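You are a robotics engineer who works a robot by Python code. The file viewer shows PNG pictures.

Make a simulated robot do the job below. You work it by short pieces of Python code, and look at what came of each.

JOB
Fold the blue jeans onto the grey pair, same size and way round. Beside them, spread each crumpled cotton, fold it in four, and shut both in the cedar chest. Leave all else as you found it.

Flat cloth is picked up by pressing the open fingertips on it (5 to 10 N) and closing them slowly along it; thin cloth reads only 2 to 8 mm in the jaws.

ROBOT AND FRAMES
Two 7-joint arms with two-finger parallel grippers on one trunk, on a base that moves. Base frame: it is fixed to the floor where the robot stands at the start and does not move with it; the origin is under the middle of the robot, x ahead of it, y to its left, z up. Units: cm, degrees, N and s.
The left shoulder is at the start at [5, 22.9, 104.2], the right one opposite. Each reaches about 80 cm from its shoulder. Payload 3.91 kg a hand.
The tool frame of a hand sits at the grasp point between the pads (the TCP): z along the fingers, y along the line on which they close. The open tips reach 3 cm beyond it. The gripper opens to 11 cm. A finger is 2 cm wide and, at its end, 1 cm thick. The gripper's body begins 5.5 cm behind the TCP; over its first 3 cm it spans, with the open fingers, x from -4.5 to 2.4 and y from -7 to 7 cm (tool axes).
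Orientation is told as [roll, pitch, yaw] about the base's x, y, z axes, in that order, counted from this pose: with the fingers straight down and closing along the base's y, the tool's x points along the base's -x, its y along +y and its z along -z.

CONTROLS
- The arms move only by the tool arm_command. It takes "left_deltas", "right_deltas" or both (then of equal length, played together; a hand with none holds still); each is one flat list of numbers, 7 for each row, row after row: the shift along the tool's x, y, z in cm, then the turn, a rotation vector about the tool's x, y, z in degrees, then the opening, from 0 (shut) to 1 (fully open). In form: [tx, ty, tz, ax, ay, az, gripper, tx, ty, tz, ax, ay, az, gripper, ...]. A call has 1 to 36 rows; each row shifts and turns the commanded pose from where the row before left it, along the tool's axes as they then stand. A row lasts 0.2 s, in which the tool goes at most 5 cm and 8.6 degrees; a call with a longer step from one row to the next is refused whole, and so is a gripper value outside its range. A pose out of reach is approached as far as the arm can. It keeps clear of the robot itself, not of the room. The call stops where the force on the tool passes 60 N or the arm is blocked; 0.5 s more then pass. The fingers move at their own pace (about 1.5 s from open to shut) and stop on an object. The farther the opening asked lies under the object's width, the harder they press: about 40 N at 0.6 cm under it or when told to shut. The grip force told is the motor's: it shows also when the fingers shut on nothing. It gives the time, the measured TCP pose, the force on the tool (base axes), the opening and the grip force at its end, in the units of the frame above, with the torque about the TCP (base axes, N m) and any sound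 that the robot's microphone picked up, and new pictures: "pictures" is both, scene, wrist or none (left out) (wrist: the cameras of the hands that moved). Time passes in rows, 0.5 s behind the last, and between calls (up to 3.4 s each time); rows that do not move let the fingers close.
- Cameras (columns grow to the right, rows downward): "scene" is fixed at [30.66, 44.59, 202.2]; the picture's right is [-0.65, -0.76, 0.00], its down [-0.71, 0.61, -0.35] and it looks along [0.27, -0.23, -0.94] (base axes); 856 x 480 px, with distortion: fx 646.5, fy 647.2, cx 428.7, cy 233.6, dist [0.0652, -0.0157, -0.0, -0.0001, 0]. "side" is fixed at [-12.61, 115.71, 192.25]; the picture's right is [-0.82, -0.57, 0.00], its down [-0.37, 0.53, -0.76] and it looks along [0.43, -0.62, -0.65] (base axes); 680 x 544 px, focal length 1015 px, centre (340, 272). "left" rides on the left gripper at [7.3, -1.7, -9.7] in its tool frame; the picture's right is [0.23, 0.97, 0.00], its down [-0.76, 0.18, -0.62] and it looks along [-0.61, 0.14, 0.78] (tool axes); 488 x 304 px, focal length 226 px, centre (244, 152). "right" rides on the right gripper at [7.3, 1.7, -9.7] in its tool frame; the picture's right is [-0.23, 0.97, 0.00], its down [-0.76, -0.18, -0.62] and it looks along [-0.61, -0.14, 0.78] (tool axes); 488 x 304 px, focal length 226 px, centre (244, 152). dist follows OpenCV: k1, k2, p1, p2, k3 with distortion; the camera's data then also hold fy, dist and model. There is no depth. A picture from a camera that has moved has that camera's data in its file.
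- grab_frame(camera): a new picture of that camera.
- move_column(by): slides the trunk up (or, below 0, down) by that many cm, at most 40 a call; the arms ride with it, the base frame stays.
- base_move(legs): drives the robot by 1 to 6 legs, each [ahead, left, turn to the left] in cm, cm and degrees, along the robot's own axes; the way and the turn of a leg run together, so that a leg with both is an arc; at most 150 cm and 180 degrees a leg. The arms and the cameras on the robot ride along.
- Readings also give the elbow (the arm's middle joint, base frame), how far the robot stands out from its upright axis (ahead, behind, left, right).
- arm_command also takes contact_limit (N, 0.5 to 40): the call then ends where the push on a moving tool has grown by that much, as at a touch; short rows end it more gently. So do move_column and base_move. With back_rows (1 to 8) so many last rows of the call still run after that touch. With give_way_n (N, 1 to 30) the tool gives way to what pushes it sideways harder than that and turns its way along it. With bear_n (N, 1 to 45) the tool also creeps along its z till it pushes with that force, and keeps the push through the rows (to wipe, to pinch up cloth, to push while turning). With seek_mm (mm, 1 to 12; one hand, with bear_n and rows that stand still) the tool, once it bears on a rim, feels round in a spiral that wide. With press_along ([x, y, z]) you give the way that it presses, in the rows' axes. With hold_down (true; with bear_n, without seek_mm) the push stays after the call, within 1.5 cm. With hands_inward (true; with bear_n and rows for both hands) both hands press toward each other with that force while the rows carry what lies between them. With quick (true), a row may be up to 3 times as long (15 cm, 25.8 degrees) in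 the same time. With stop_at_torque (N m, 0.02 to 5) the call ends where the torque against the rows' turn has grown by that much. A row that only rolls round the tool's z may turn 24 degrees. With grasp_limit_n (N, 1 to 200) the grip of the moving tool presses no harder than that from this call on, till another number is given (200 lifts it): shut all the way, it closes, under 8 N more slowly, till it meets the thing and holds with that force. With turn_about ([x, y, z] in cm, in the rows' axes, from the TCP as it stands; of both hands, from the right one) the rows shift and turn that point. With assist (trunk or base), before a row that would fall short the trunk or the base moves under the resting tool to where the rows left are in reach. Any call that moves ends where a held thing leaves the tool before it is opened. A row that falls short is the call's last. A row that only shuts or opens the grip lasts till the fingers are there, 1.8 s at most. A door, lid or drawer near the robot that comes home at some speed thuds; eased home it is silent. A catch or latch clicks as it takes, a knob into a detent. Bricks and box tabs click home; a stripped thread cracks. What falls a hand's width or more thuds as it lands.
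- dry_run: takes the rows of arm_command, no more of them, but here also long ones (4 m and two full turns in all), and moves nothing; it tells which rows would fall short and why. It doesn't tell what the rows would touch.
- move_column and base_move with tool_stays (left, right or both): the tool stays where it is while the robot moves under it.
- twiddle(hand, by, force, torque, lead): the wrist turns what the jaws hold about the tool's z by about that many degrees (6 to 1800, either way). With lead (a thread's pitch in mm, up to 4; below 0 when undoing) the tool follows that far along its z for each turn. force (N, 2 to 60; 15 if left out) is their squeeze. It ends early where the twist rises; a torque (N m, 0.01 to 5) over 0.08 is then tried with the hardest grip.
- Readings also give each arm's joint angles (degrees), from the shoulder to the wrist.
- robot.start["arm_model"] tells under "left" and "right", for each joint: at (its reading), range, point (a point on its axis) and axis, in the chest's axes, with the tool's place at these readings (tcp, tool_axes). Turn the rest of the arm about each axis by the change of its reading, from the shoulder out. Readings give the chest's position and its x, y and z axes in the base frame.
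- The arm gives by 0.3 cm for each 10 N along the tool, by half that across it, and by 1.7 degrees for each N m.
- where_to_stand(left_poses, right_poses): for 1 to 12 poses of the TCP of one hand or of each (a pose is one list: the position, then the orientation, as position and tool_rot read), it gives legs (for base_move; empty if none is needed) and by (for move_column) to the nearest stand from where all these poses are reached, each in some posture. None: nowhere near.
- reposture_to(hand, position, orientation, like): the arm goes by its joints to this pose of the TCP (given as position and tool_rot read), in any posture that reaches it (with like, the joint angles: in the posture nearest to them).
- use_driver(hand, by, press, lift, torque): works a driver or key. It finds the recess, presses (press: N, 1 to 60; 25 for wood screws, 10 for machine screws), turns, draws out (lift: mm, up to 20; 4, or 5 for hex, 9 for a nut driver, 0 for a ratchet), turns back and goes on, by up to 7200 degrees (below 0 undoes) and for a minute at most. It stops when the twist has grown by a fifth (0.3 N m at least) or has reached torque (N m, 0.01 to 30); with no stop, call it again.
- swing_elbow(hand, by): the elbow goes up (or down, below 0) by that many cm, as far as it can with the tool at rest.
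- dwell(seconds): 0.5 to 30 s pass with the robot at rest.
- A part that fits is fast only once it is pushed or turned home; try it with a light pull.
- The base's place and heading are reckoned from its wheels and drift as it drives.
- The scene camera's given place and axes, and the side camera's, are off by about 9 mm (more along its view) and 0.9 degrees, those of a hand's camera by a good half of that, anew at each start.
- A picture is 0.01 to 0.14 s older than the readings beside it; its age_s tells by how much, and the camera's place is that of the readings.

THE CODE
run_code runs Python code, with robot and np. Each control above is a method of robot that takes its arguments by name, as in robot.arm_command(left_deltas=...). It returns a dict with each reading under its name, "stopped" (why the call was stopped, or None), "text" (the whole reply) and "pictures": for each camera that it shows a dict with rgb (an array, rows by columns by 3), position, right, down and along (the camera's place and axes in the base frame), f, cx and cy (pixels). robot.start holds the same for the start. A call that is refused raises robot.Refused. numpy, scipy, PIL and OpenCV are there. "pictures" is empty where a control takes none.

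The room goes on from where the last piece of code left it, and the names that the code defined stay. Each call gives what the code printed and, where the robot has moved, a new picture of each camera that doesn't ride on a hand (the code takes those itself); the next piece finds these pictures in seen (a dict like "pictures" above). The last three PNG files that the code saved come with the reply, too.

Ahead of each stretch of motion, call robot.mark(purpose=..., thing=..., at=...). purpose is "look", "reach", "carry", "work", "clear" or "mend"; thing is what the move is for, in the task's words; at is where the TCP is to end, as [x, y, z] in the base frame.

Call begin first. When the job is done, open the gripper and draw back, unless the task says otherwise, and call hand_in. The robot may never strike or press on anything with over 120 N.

Request:
begin()

```text
The code runs in /workdir/runs/start0.
clock: 0.0
left_position: [50.14, 23.03, 100.71]
left_tool_rot: [-0.3, -0.2, -0.3]
left_contact_force: [0.0, 0.0, 0.0]
left_torque: [0.0, 0.0, 0.0]
left_opening: 11.0
left_gripper_force: 0.0
left_joint angles: [116.4, 41.4, -101.1, 85.0, 109.0, -98.0, 42.7]
left_elbow: [27.21, 41.9, 114.71]
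right_position: [45.02, -16.29, 97.91]
right_tool_rot: [0.0, 0.1, 0.2]
right_contact_force: [0.0, 0.0, 0.0]
right_torque: [0.0, 0.0, 0.0]
right_opening: 11.0
right_gripper_force: 0.1
right_joint angles: [108.6, 39.7, -91.4, 99.3, -74.0, 98.1, -119.6]
right_elbow: [28.78, -41.2, 112.21]
trunk travel left (down, up): [-26.2, 24.1]
robot x, y, heading: [0.01, 0.16, -0.0]
stands out: [55.0, 30.0, 49.0, 47.0]
chest position: [0.0, -0.01, 104.18]
chest axes: [[1.0, 0.0, 0.0], [0.0, 1.0, 0.0], [0.0, 0.0, 1.0]]
at 0 s; pictures: scene, side
```

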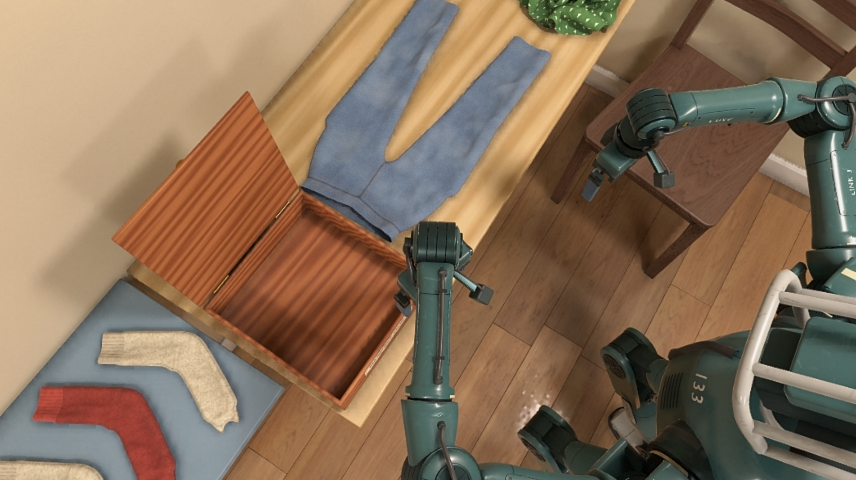

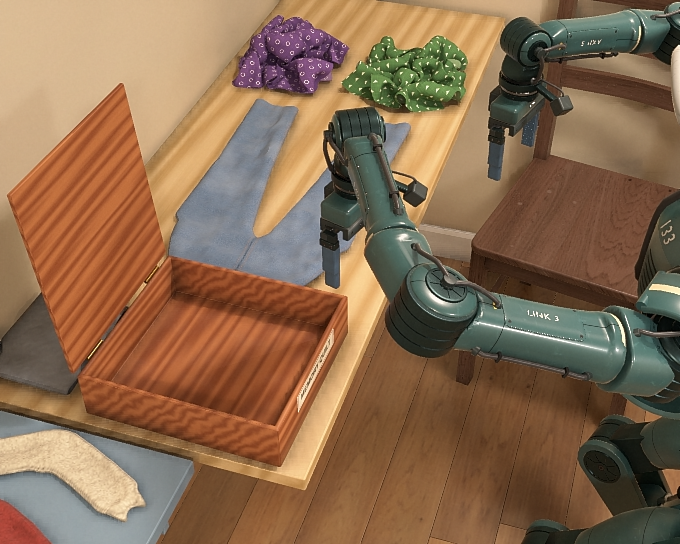

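```python
import numpy as np, cv2, os
from PIL import Image
print(os.getcwd())
print(robot.start.keys())
for k,v in robot.start.items():
    if k not in('pictures','text'): print(k,v)
for n,p in robot.start['pictures'].items():
    print(n,{k:(v if k!='rgb' else v.shape) for k,v in p.items()})
def save(name,rgb,s=1):
    im=Image.fromarray(rgb)
    if s!=1: im=im.resize((int(im.width*s),int(im.height*s)),Image.LANCZOS)
    im.save(name)
P={}
for c in ['scene','side','left','right']:
    r=robot.grab_frame(camera=c)
    P[c]=r['pictures'][c]
    print(c,{k:(v if k!='rgb' else v.shape) for k,v in P[c].items()})
save('a.png',P['scene']['rgb'],2)
save('b.png',P['side']['rgb'],2)
save('c.png',np.vstack([P['left']['rgb'],P['right']['rgb']]),2)
```

```text
/workdir/runs/start0
dict_keys(['stopped', 'text', 'clock', 'left_position', 'left_tool_rot', 'left_contact_force', 'left_torque', 'left_opening', 'left_gripper_force', 'left_joint angles', 'left_elbow', 'right_position', 'right_tool_rot', 'right_contact_force', 'right_torque', 'right_opening', 'right_gripper_force', 'right_joint angles', 'right_elbow', 'trunk travel left (down, up)', 'robot x, y, heading', 'stands out', 'chest position', 'chest axes', 'pictures', 'arm_model'])
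stopped None
clock 0.0
left_position [50.14, 23.03, 100.71]
left_tool_rot [-0.3, -0.2, -0.3]
left_contact_force [0.0, 0.0, 0.0]
left_torque [0.0, 0.0, 0.0]
left_opening 11.0
left_gripper_force 0.0
left_joint angles [116.4, 41.4, -101.1, 85.0, 109.0, -98.0, 42.7]
left_elbow [27.21, 41.9, 114.71]
right_position [45.02, -16.29, 97.91]
right_tool_rot [0.0, 0.1, 0.2]
right_contact_force [0.0, 0.0, 0.0]
right_torque [0.0, 0.0, 0.0]
right_opening 11.0
right_gripper_force 0.1
right_joint angles [108.6, 39.7, -91.4, 99.3, -74.0, 98.1, -119.6]
right_elbow [28.78, -41.2, 112.21]
trunk travel left (down, up) [-26.2, 24.1]
robot x, y, heading [0.01, 0.16, -0.0]
stands out [55.0, 30.0, 49.0, 47.0]
chest position [0.0, -0.01, 104.18]
chest axes [[1.0, 0.0, 0.0], [0.0, 1.0, 0.0], [0.0, 0.0, 1.0]]
arm_model {'left': {'at': [116.36, 41.44, -101.09, 85.03, 109.01, -97.98, 42.75], 'range': [[-66.0, 170.0], [-23.0, 147.0], [-147.0, 147.0], [2.0, 144.0], [-164.0, 164.0], [-115.0, 115.0], [-172.0, 172.0]], 'point': [[5.0, 16.46, 0.0], [5.0, 22.9, 0.0], [11.25, 29.06, 3.1], [27.16, 41.95, 10.55], [35.32, 36.91, 12.58], [50.07, 23.13, 15.53], [50.09, 23.1, 10.03]], 'axis': [[0.0, -1.0, 0.0], [-0.4441, 0.0, 0.896], [-0.6717, -0.6619, -0.3329], [0.3217, 0.1442, -0.9358], [-0.723, 0.6755, -0.1444], [-0.6828, -0.7306, 0.0008], [-0.0036, 0.0044, 1.0]], 'slides': [False, False, False, False, False, False, False], 'tcp': [50.14, 23.04, -3.47], 'tool_axes': [[-1.0, 0.0055, -0.0036], [0.0055, 1.0, -0.0044], [0.0036, -0.0044, -1.0]]}, 'right': {'at': [108.63, 39.68, -91.35, 99.34, -73.98, 98.08, -119.57], 'range': [[-66.0, 170.0], [-23.0, 147.0], [-147.0, 147.0], [2.0, 144.0], [-164.0, 164.0], [-115.0, 115.0], [-172.0, 172.0]], 'point': [[5.0, -16.46, 0.0], [5.0, -22.9, 0.0], [11.78, -28.84, 2.29], [28.83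, -41.16, 7.98], [35.14, -33.88, 9.87], [45.05, -16.28, 12.71], [45.04, -16.28, 7.21]], 'axis': [[0.0, -1.0, 0.0], [0.3195, 0.0, -0.9476], [0.7293, -0.6385, 0.2459], [-0.3051, 0.0182, 0.9522], [0.4859, 0.8629, 0.1392], [-0.8714, 0.4905, 0.0012], [-0.0017, -0.0006, -1.0]], 'slides': [False, False, False, False, False, False, False], 'tcp': [45.01, -16.29, -6.29], 'tool_axes': [[-1.0, -0.0033, 0.0017], [-0.0033, 1.0, -0.0006], [-0.0017, -0.0006, -1.0]]}}
scene {'position': array([ 30.66,  44.59, 202.2 ]), 'right': array([-0.6535, -0.7569,  0.    ]), 'down': array([-0.7084,  0.6116, -0.3524]), 'along': array([ 0.2667, -0.2303, -0.9358]), 'f': 646.5, 'cx': 428.7, 'cy': 233.6, 'fy': 647.2, 'dist': array([ 0.0652, -0.0157, -0.    , -0.0001,  0.    ]), 'model': 'radial', 'age_s': 0.121, 'rgb': (480, 856, 3)}
right {'position': array([ 37.69, -14.7 , 107.56]), 'right': array([ 0.2227,  0.9749, -0.001 ]), 'down': array([ 0.7631, -0.1737,  0.6225]), 'along': array([ 0.6067, -0.1395, -0.7826]), 'f': 226.5, 'cx': 244.0, 'cy': 152.0, 'age_s': 0.115, 'rgb': (304, 488, 3)}
left {'position': array([ 42.72,  21.48, 110.31]), 'right': array([-0.2231,  0.9748, -0.0053]), 'down': array([0.7597, 0.1773, 0.6255]), 'along': array([ 0.6107,  0.1355, -0.7801]), 'f': 226.5, 'cx': 244.0, 'cy': 152.0, 'age_s': 0.13, 'rgb': (304, 488, 3)}
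side {'position': array([-12.61, 115.71, 192.25]), 'right': array([-0.8196, -0.573 ,  0.    ]), 'down': array([-0.3734,  0.534 , -0.7585]), 'along': array([ 0.4346, -0.6217, -0.6516]), 'f': 1015.1, 'cx': 340.0, 'cy': 272.0, 'age_s': 0.134, 'rgb': (544, 680, 3)}
scene {'position': array([ 30.66,  44.59, 202.2 ]), 'right': array([-0.6535, -0.7569,  0.    ]), 'down': array([-0.7084,  0.6116, -0.3524]), 'along': array([ 0.2667, -0.2303, -0.9358]), 'f': 646.5, 'cx': 428.7, 'cy': 233.6, 'fy': 647.2, 'dist': array([ 0.0652, -0.0157, -0.    , -0.0001,  0.    ]), 'model': 'radial', 'age_s': 0.121, 'rgb': (480, 856, 3)}
side {'position': array([-12.61, 115.71, 192.25]), 'right': array([-0.8196, -0.573 ,  0.    ]), 'down': array([-0.3734,  0.534 , -0.7585]), 'along': array([ 0.4346, -0.6217, -0.6516]), 'f': 1015.1, 'cx': 340.0, 'cy': 272.0, 'age_s': 0.134, 'rgb': (544, 680, 3)}
left {'position': array([ 42.72,  21.48, 110.31]), 'right': array([-0.2231,  0.9748, -0.0053]), 'down': array([0.7597, 0.1773, 0.6255]), 'along': array([ 0.6107,  0.1355, -0.7801]), 'f': 226.5, 'cx': 244.0, 'cy': 152.0, 'age_s': 0.13, 'rgb': (304, 488, 3)}
right {'position': array([ 37.69, -14.7 , 107.56]), 'right': array([ 0.2227,  0.9749, -0.001 ]), 'down': array([ 0.7631, -0.1737,  0.6225]), 'along': array([ 0.6067, -0.1395, -0.7826]), 'f': 226.5, 'cx': 244.0, 'cy': 152.0, 'age_s': 0.115, 'rgb': (304, 488, 3)}
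at 0 s; pictures: a.png, b.png, c.png
```

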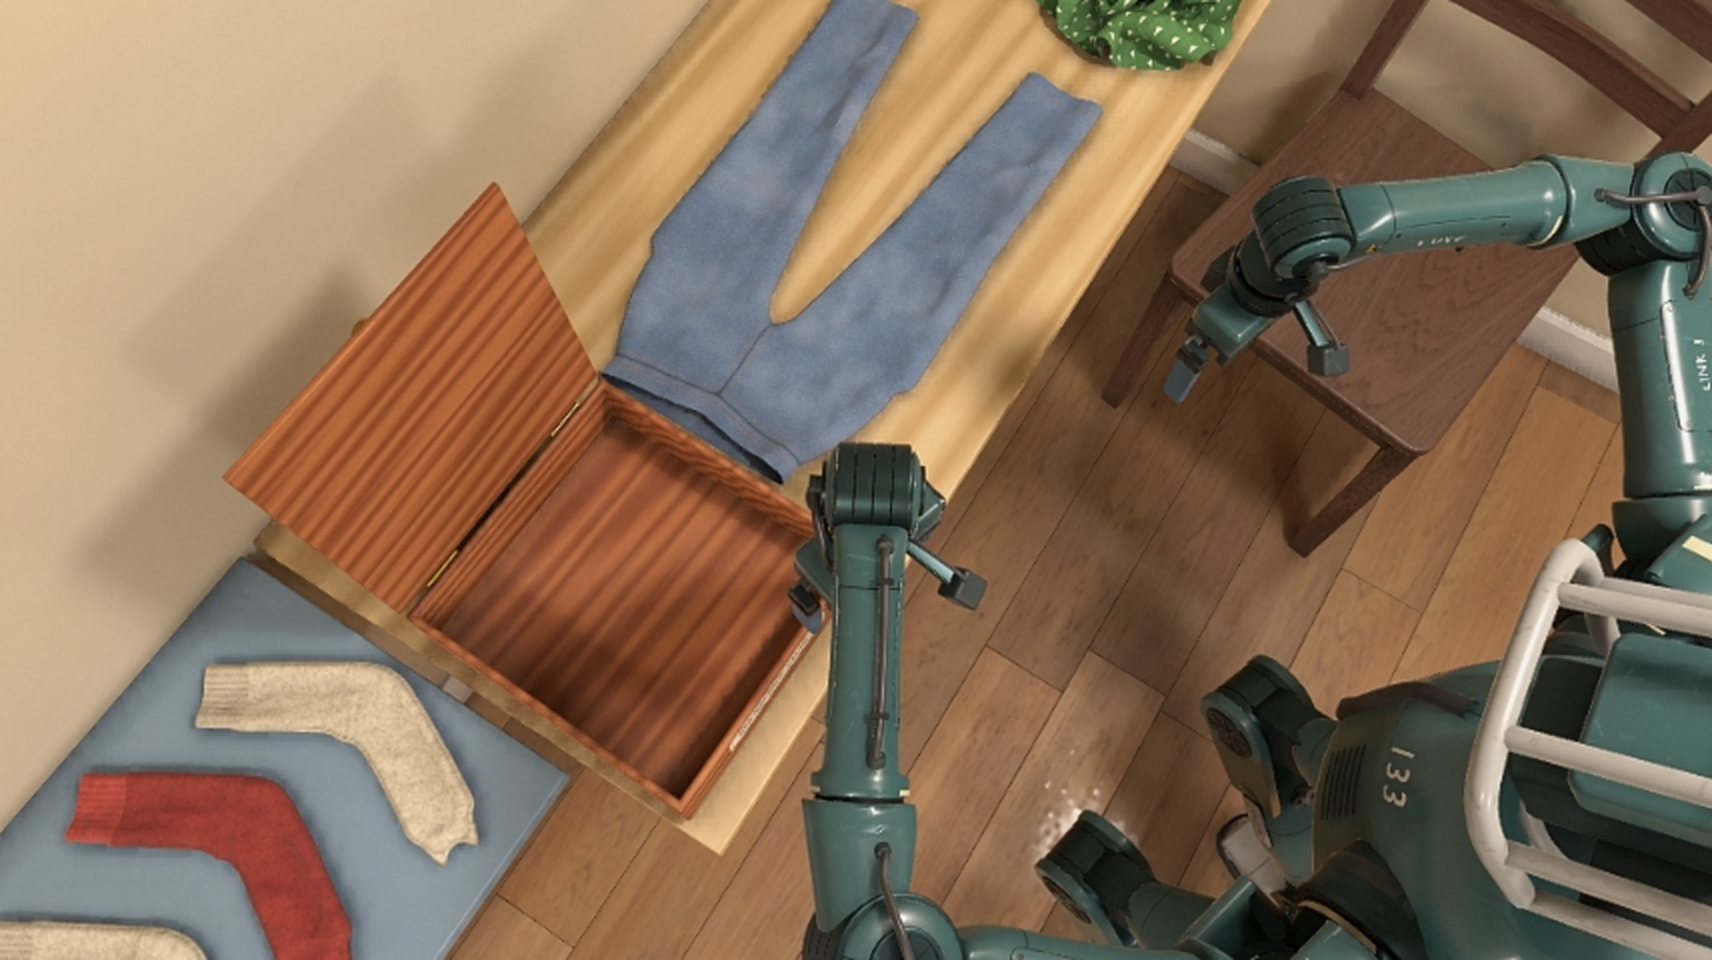

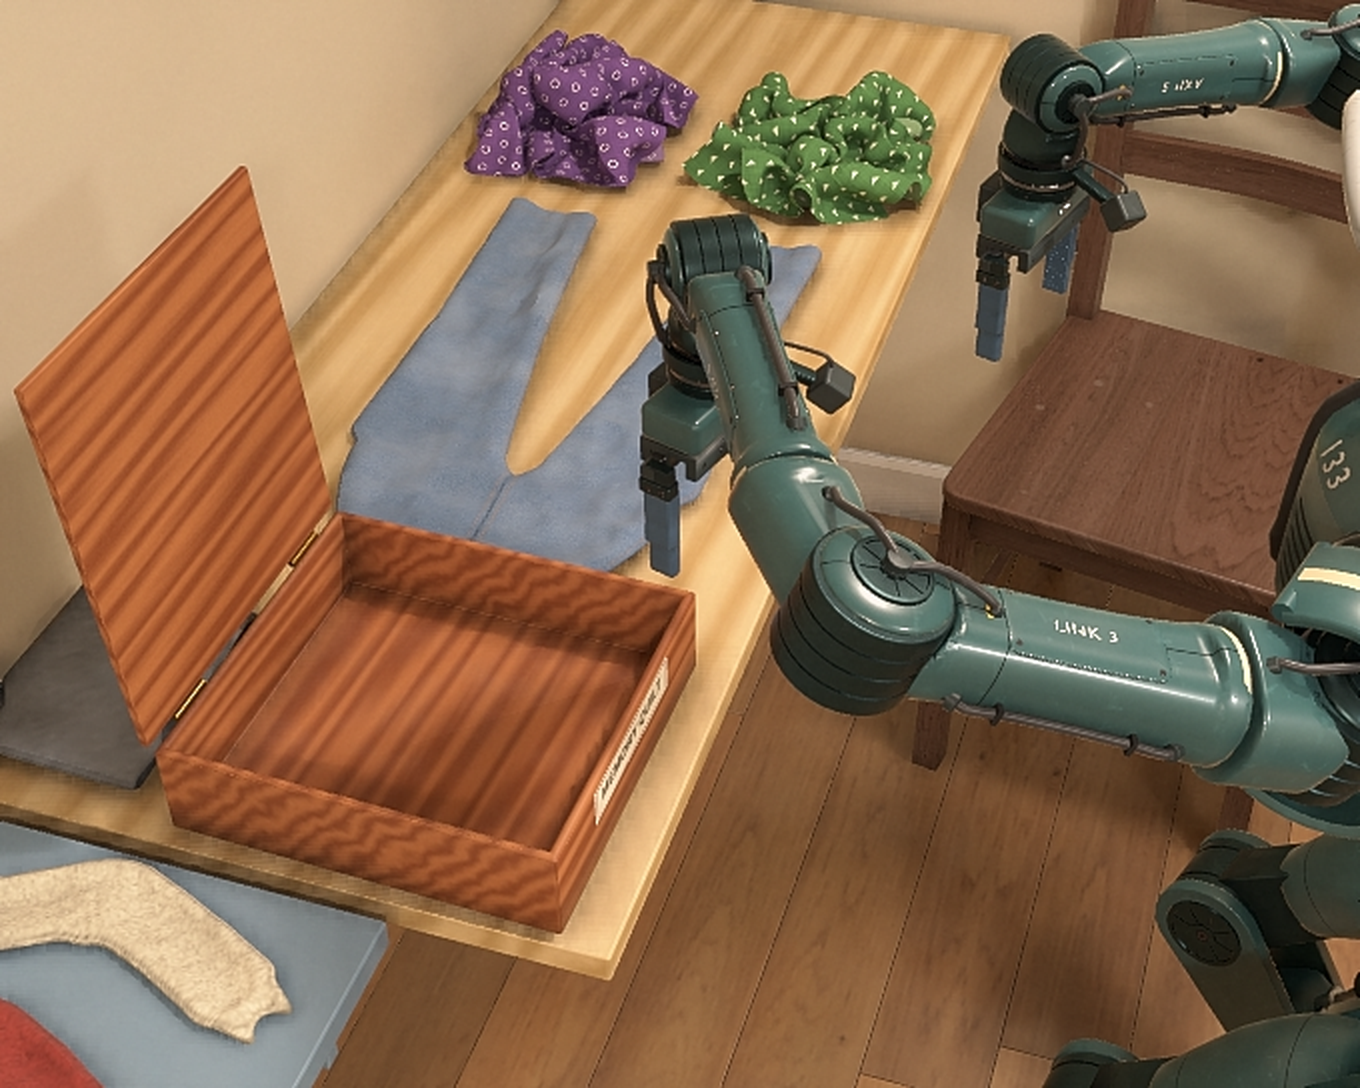

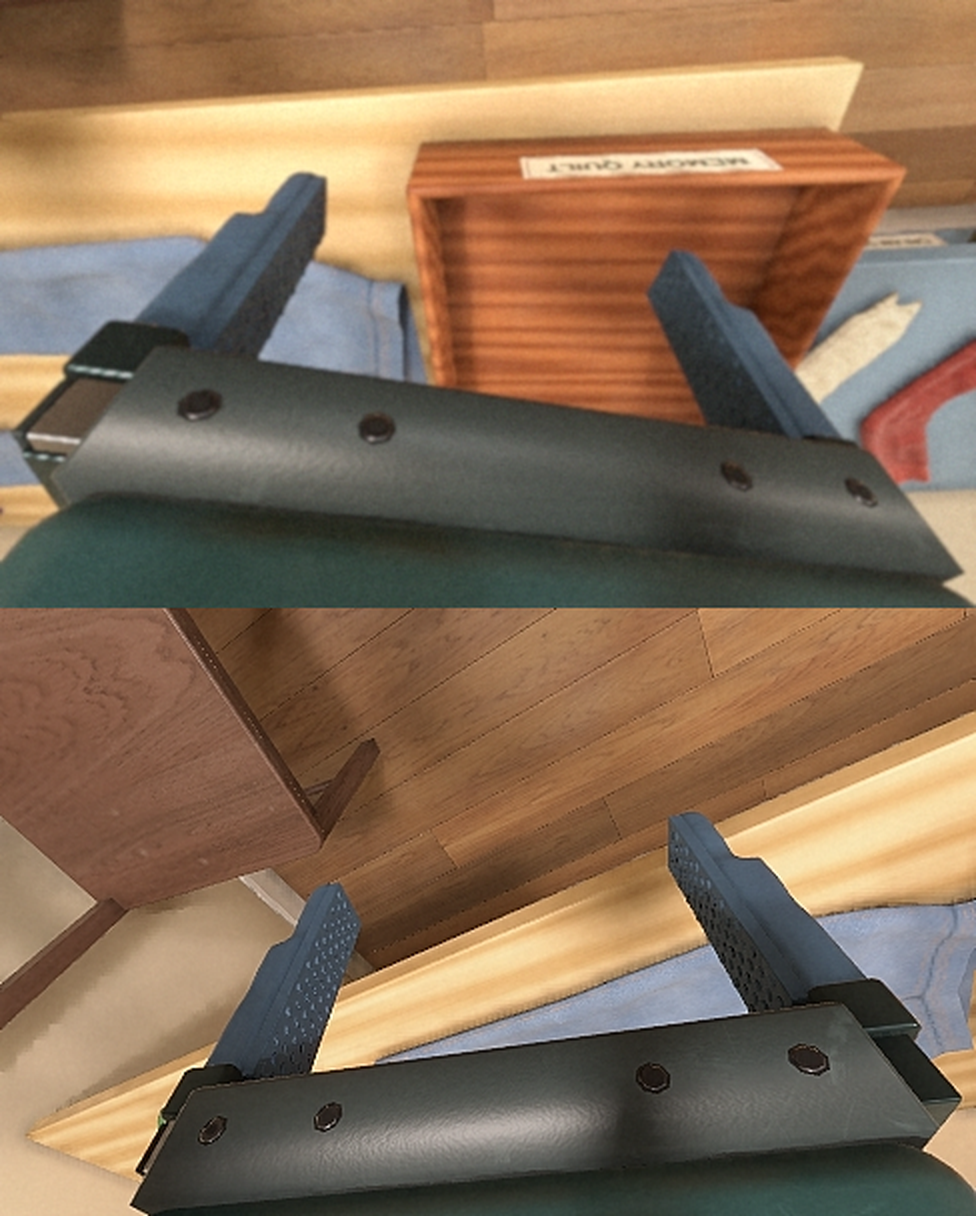

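```python
from scipy.spatial.transform import Rotation as Rot
def Rcam(p): return np.array([p['right'],p['down'],p['along']],float)
def Kmat(p): return np.array([[p['f'],0,p['cx']],[0,p.get('fy',p['f']),p['cy']],[0,0,1.]])
def ray(p,u,v):
    if 'dist' in p:
        x,y=cv2.undistortPoints(np.array([[[u,v]]],float),Kmat(p),np.array(p['dist'],float))[0,0]
    else:
        x,y=(u-p['cx'])/p['f'],(v-p['cy'])/p['f']
    d=Rcam(p).T@np.array([x,y,1.]); return np.array(p['position'],float),d/np.linalg.norm(d)
def onz(p,u,v,z):
    o,d=ray(p,u,v); return o+d*(z-o[2])/d[2]
def proj(p,X):
    X=np.asarray(X,float); sh=X.shape[:-1]
    c=(X.reshape(-1,3)-p['position'])@Rcam(p).T
    zc=np.where(c[:,2]>1e-3,c[:,2],np.nan)
    x=c[:,0]/zc;y=c[:,1]/zc
    if 'dist' in p:
        k1,k2,p1,p2,k3=p['dist']; r2=x*x+y*y; s=1+k1*r2+k2*r2**2+k3*r2**3
        s=np.where(r2<2.0,s,np.nan)
        x,y=x*s+2*p1*x*y+p2*(r2+2*x*x),y*s+p1*(r2+2*y*y)+2*p2*x*y
    return np.stack([x*p['f']+p['cx'],y*p.get('fy',p['f'])+p['cy']],-1).reshape(sh+(2,))
def tri(obs):
    A=np.zeros((3,3));b=np.zeros(3);rs=[]
    for p,u,v in obs:
        o,d=ray(p,u,v);M=np.eye(3)-np.outer(d,d);A+=M;b+=M@o;rs.append((o,M))
    X=np.linalg.solve(A,b)
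    return X,[round(float(np.linalg.norm(M@(X-o))),2) for o,M in rs]
pts={'tableFL':((722,853),(610,962)),'chFL':((683,812),(555,855)),'chBL':((410,620),(158,750)),'chBR':((603,378),(340,513)),
'lidL':((224,477),(16,392)),'lidR':((494,183),(245,167)),'crotch':((775,322),(515,474)),'cuffFarIn':((918,12),(596,215)),'cuffNearOut':((1103,103),(820,248)),
'hipfar':((651,240),(353,432)),'socktoe':((445,864),(250,1041)),'bluecorner':((570,775),(387,920)),'chairFR':((1170,272),(945,482))}
for k,(a,b) in pts.items():
    X,e=tri([(P['scene'],a[0]/2-.25,a[1]/2-.25),(P['side'],b[0]/2-.25,b[1]/2-.25)]);print(k,X.round(1),e)
```

```text
tableFL [43.8 47.1 78.3] [2.05, 2.05]
chFL [47.7 47.4 87.2] [1.85, 1.85]
chBL [77.1 55.6 87.2] [1.8, 1.8]
chBR [85.  28.  86.6] [2.02, 2.02]
lidL [ 81.1  56.3 117.7] [1.53, 1.53]
lidR [ 87.9  29.1 118.4] [1.57, 1.57]
crotch [81.8  9.6 79.9] [1.93, 1.93]
cuffFarIn [100.5 -27.2  81.5] [2.08, 2.08]
cuffNearOut [ 78.  -34.8  81.4] [2.16, 2.16]
hipfar [97.5 13.6 80.4] [2.09, 2.09]
socktoe [59.4 66.4 78.9] [2.02, 2.02]
bluecorner [58.5 53.5 79. ] [1.9, 1.9]
chairFR [ 65.4 -42.6  51.6] [2.43, 2.43]
at 0 s; pictures: none, as the robot has not moved
```

```python
from PIL import ImageDraw
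def crop(p,x0,y0,x1,y1,s=6,step=10,pts=None):
    rgb=p['rgb'] if isinstance(p,dict) else p
    im=Image.fromarray(rgb).crop((x0,y0,x1,y1)).resize(((x1-x0)*s,(y1-y0)*s),Image.BICUBIC)
    d=ImageDraw.Draw(im)
    for x in range((x0//step+1)*step,x1,step):
        X=(x-x0+.5)*s; d.line([(X,0),(X,8)],fill=(255,255,0)); d.text((X+2,8),str(x),fill=(255,255,0))
        for y in range((y0//step+1)*step,y1,step):
            Y=(y-y0+.5)*s; d.ellipse([X-1,Y-1,X+1,Y+1],fill=(0,255,255))
    for y in range((y0//step+1)*step,y1,step):
        Y=(y-y0+.5)*s; d.line([(0,Y),(8,Y)],fill=(255,255,0)); d.text((10,Y-5),str(y),fill=(255,255,0))
    if pts is not None:
        for u,v in pts:
            X=(u-x0+.5)*s;Y=(v-y0+.5)*s; d.line([(X-5,Y),(X+5,Y)],fill=(255,0,0));d.line([(X,Y-5),(X,Y+5)],fill=(255,0,0))
    return im
def Rtool(rpy): return Rot.from_euler('xyz',rpy,degrees=True).as_matrix()@np.diag([-1.,1,-1])
print(Rtool(robot.start['left_tool_rot']).round(4).T)
def tips(r,h):
    R=Rtool(r[h+'_tool_rot']);p=np.array(r[h+'_position']);o=r[h+'_opening']/2+.5
    return np.array([p+R@np.array([0,s*o,3]) for s in(1,-1)])
T=np.vstack([tips(robot.start,'left'),tips(robot.start,'right')]);print(T)
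for c in P: print(c,proj(P[c],T).round(1))
crop(P['scene'],560,100,700,220,8,pts=proj(P['scene'],T)).save('a.png')
crop(P['side'],300,90,580,300,5,pts=proj(P['side'],T)).save('b.png')
crop(P['scene'],370,210,510,330,8,pts=proj(P['scene'],T)).save('c.png')
```

```text
[[-1.      0.0052 -0.0035]
 [ 0.0053  1.     -0.0052]
 [ 0.0035 -0.0053 -1.    ]]
[[ 50.18191443  29.01407243  97.67864381]
 [ 50.11886441  17.01440256  97.74147499]
 [ 44.99382014 -10.29005483  94.91000457]
 [ 45.03570796 -22.28998172  94.91000457]]
scene [[422.8 315.5]
 [477.  270.1]
 [607.6 200.7]
 [653.3 161.2]]
side [[327.3 286.1]
 [374.7 242. ]
 [492.1 180.9]
 [525.4 147.4]]
left [[  328.3   138.8]
 [  146.    101.9]
 [ -537.7  -185.1]
 [-1058.2  -320.3]]
right [[1360.3   48.5]
 [ 950.7  107.2]
 [ 342.1  101.4]
 [ 159.5  138. ]]
at 0 s; pictures: a.png, b.png, c.png
```

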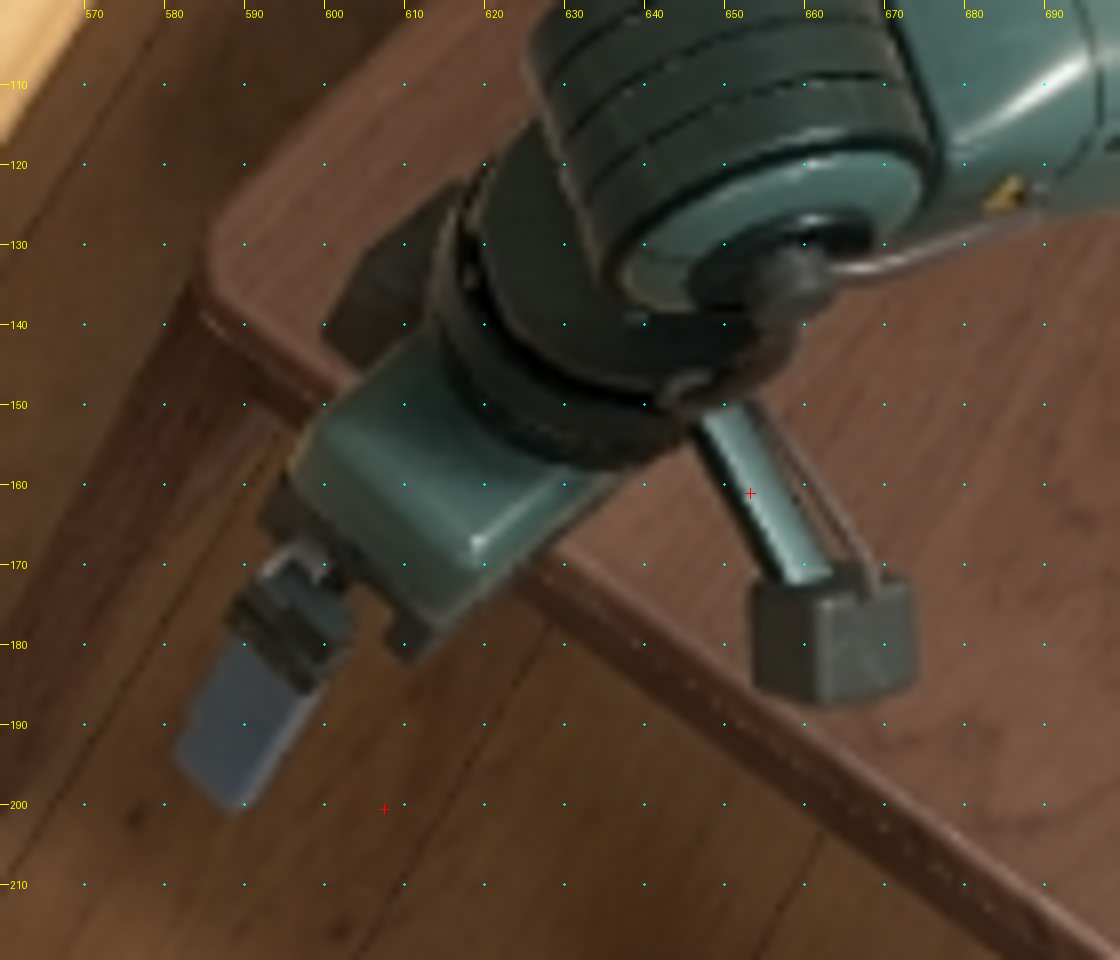

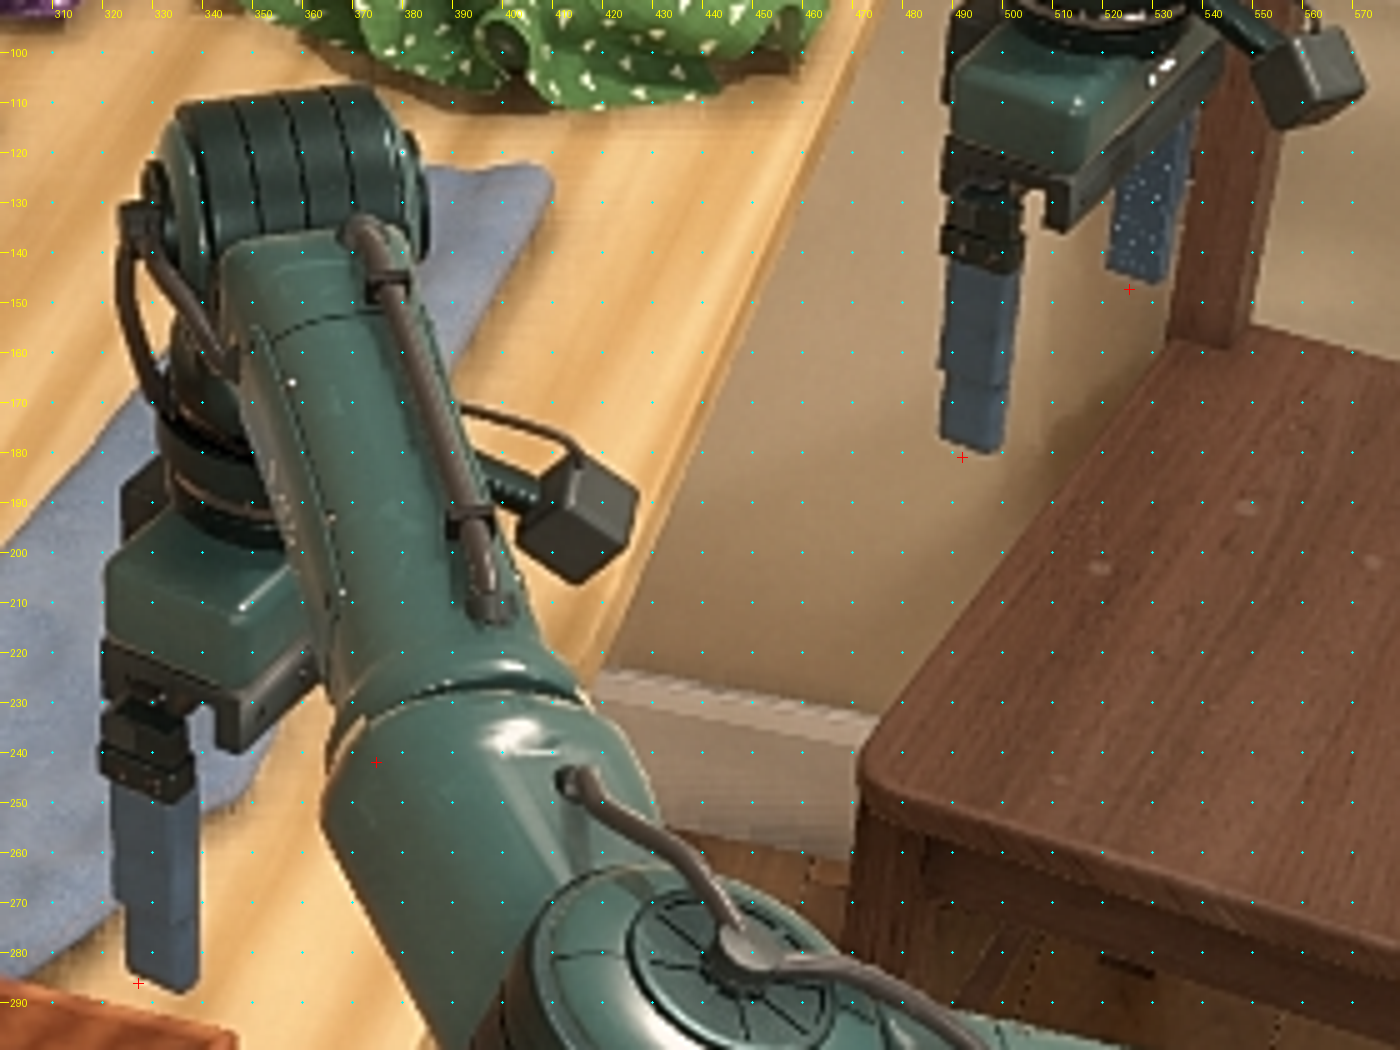

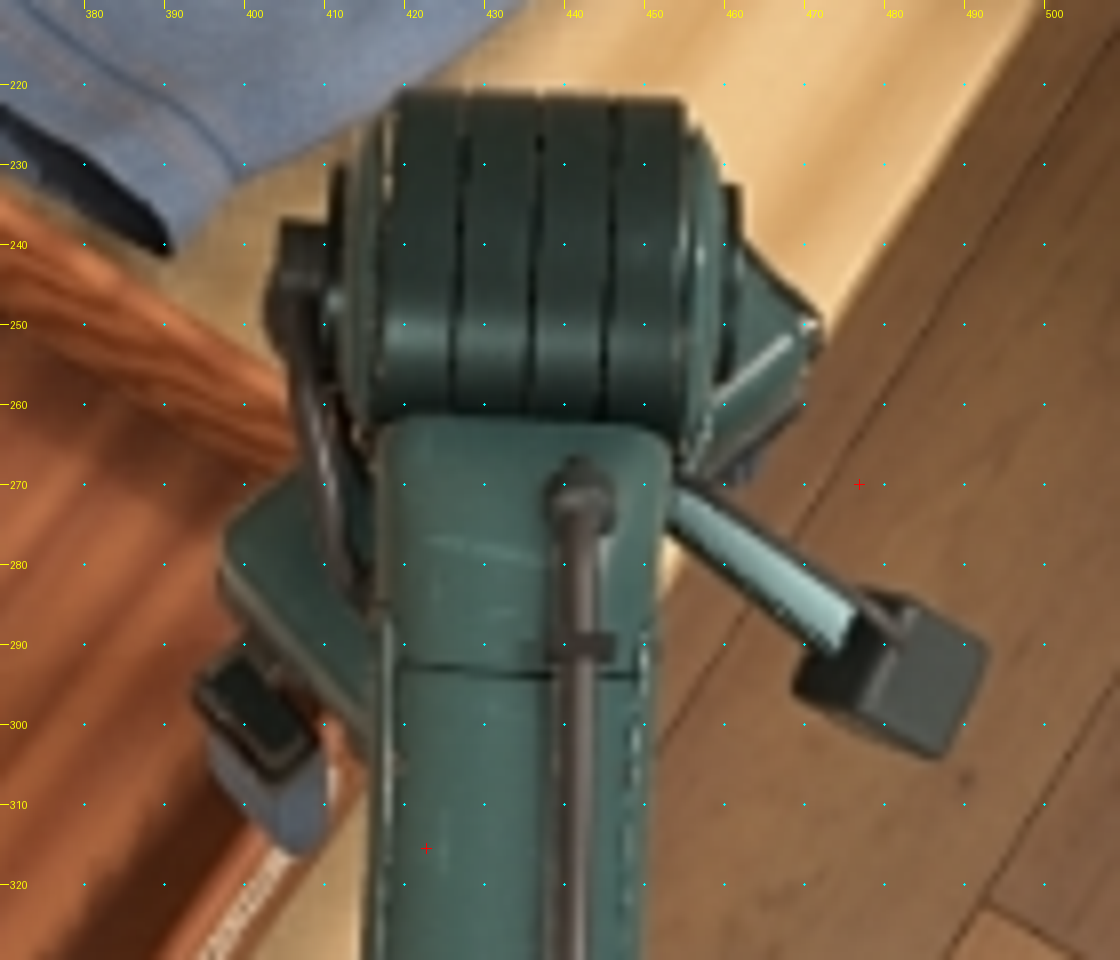

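```python
crop(P['scene'],100,170,430,440,4).save('a.png')
crop(P['side'],0,230,360,500,4).save('b.png')
crop(P['left'],180,10,488,160,5).save('c.png')
```

```text
at 0 s; pictures: a.png, b.png, c.png
```

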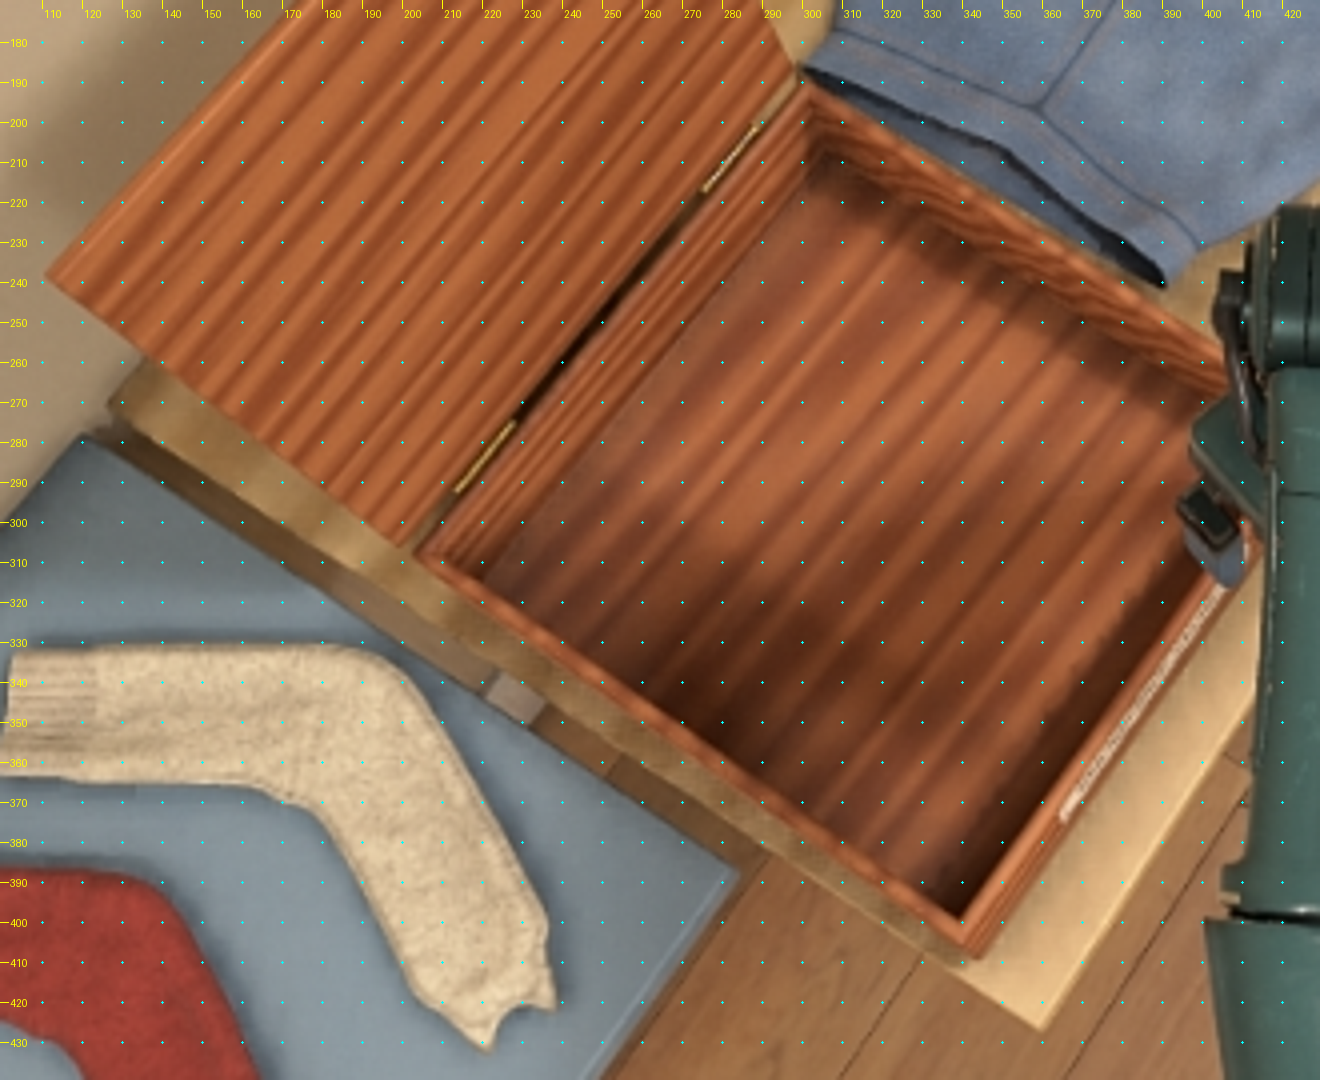

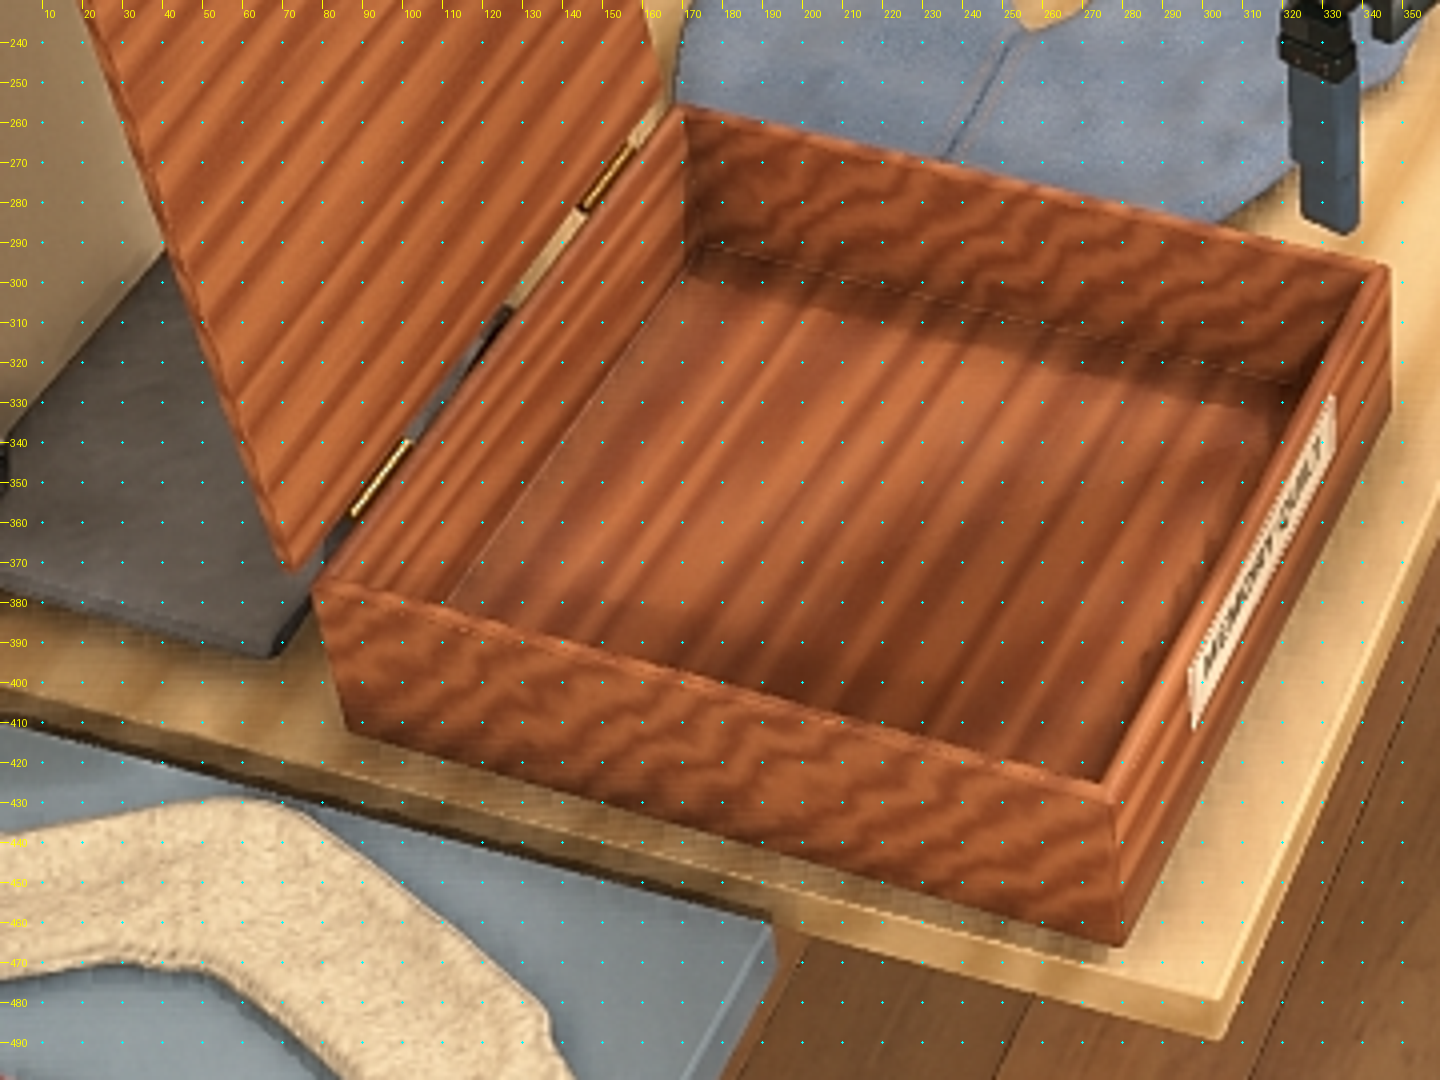

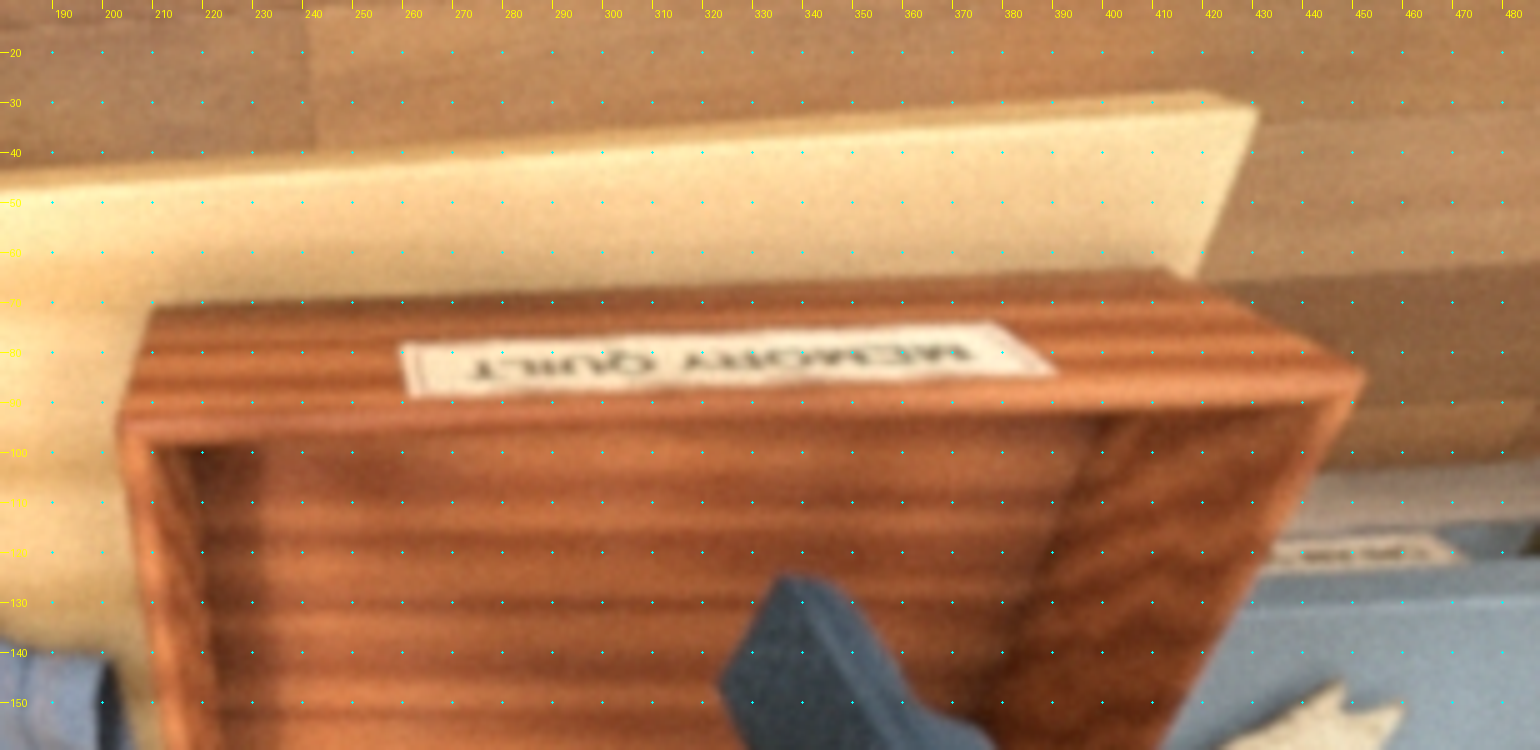

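```python
crop(P['scene'],230,0,650,250,4).save('a.png')
crop(P['side'],100,0,520,260,4).save('b.png')
crop(P['right'],0,0,488,304,3,20).save('c.png')
```

```text
at 0 s; pictures: a.png, b.png, c.png
```

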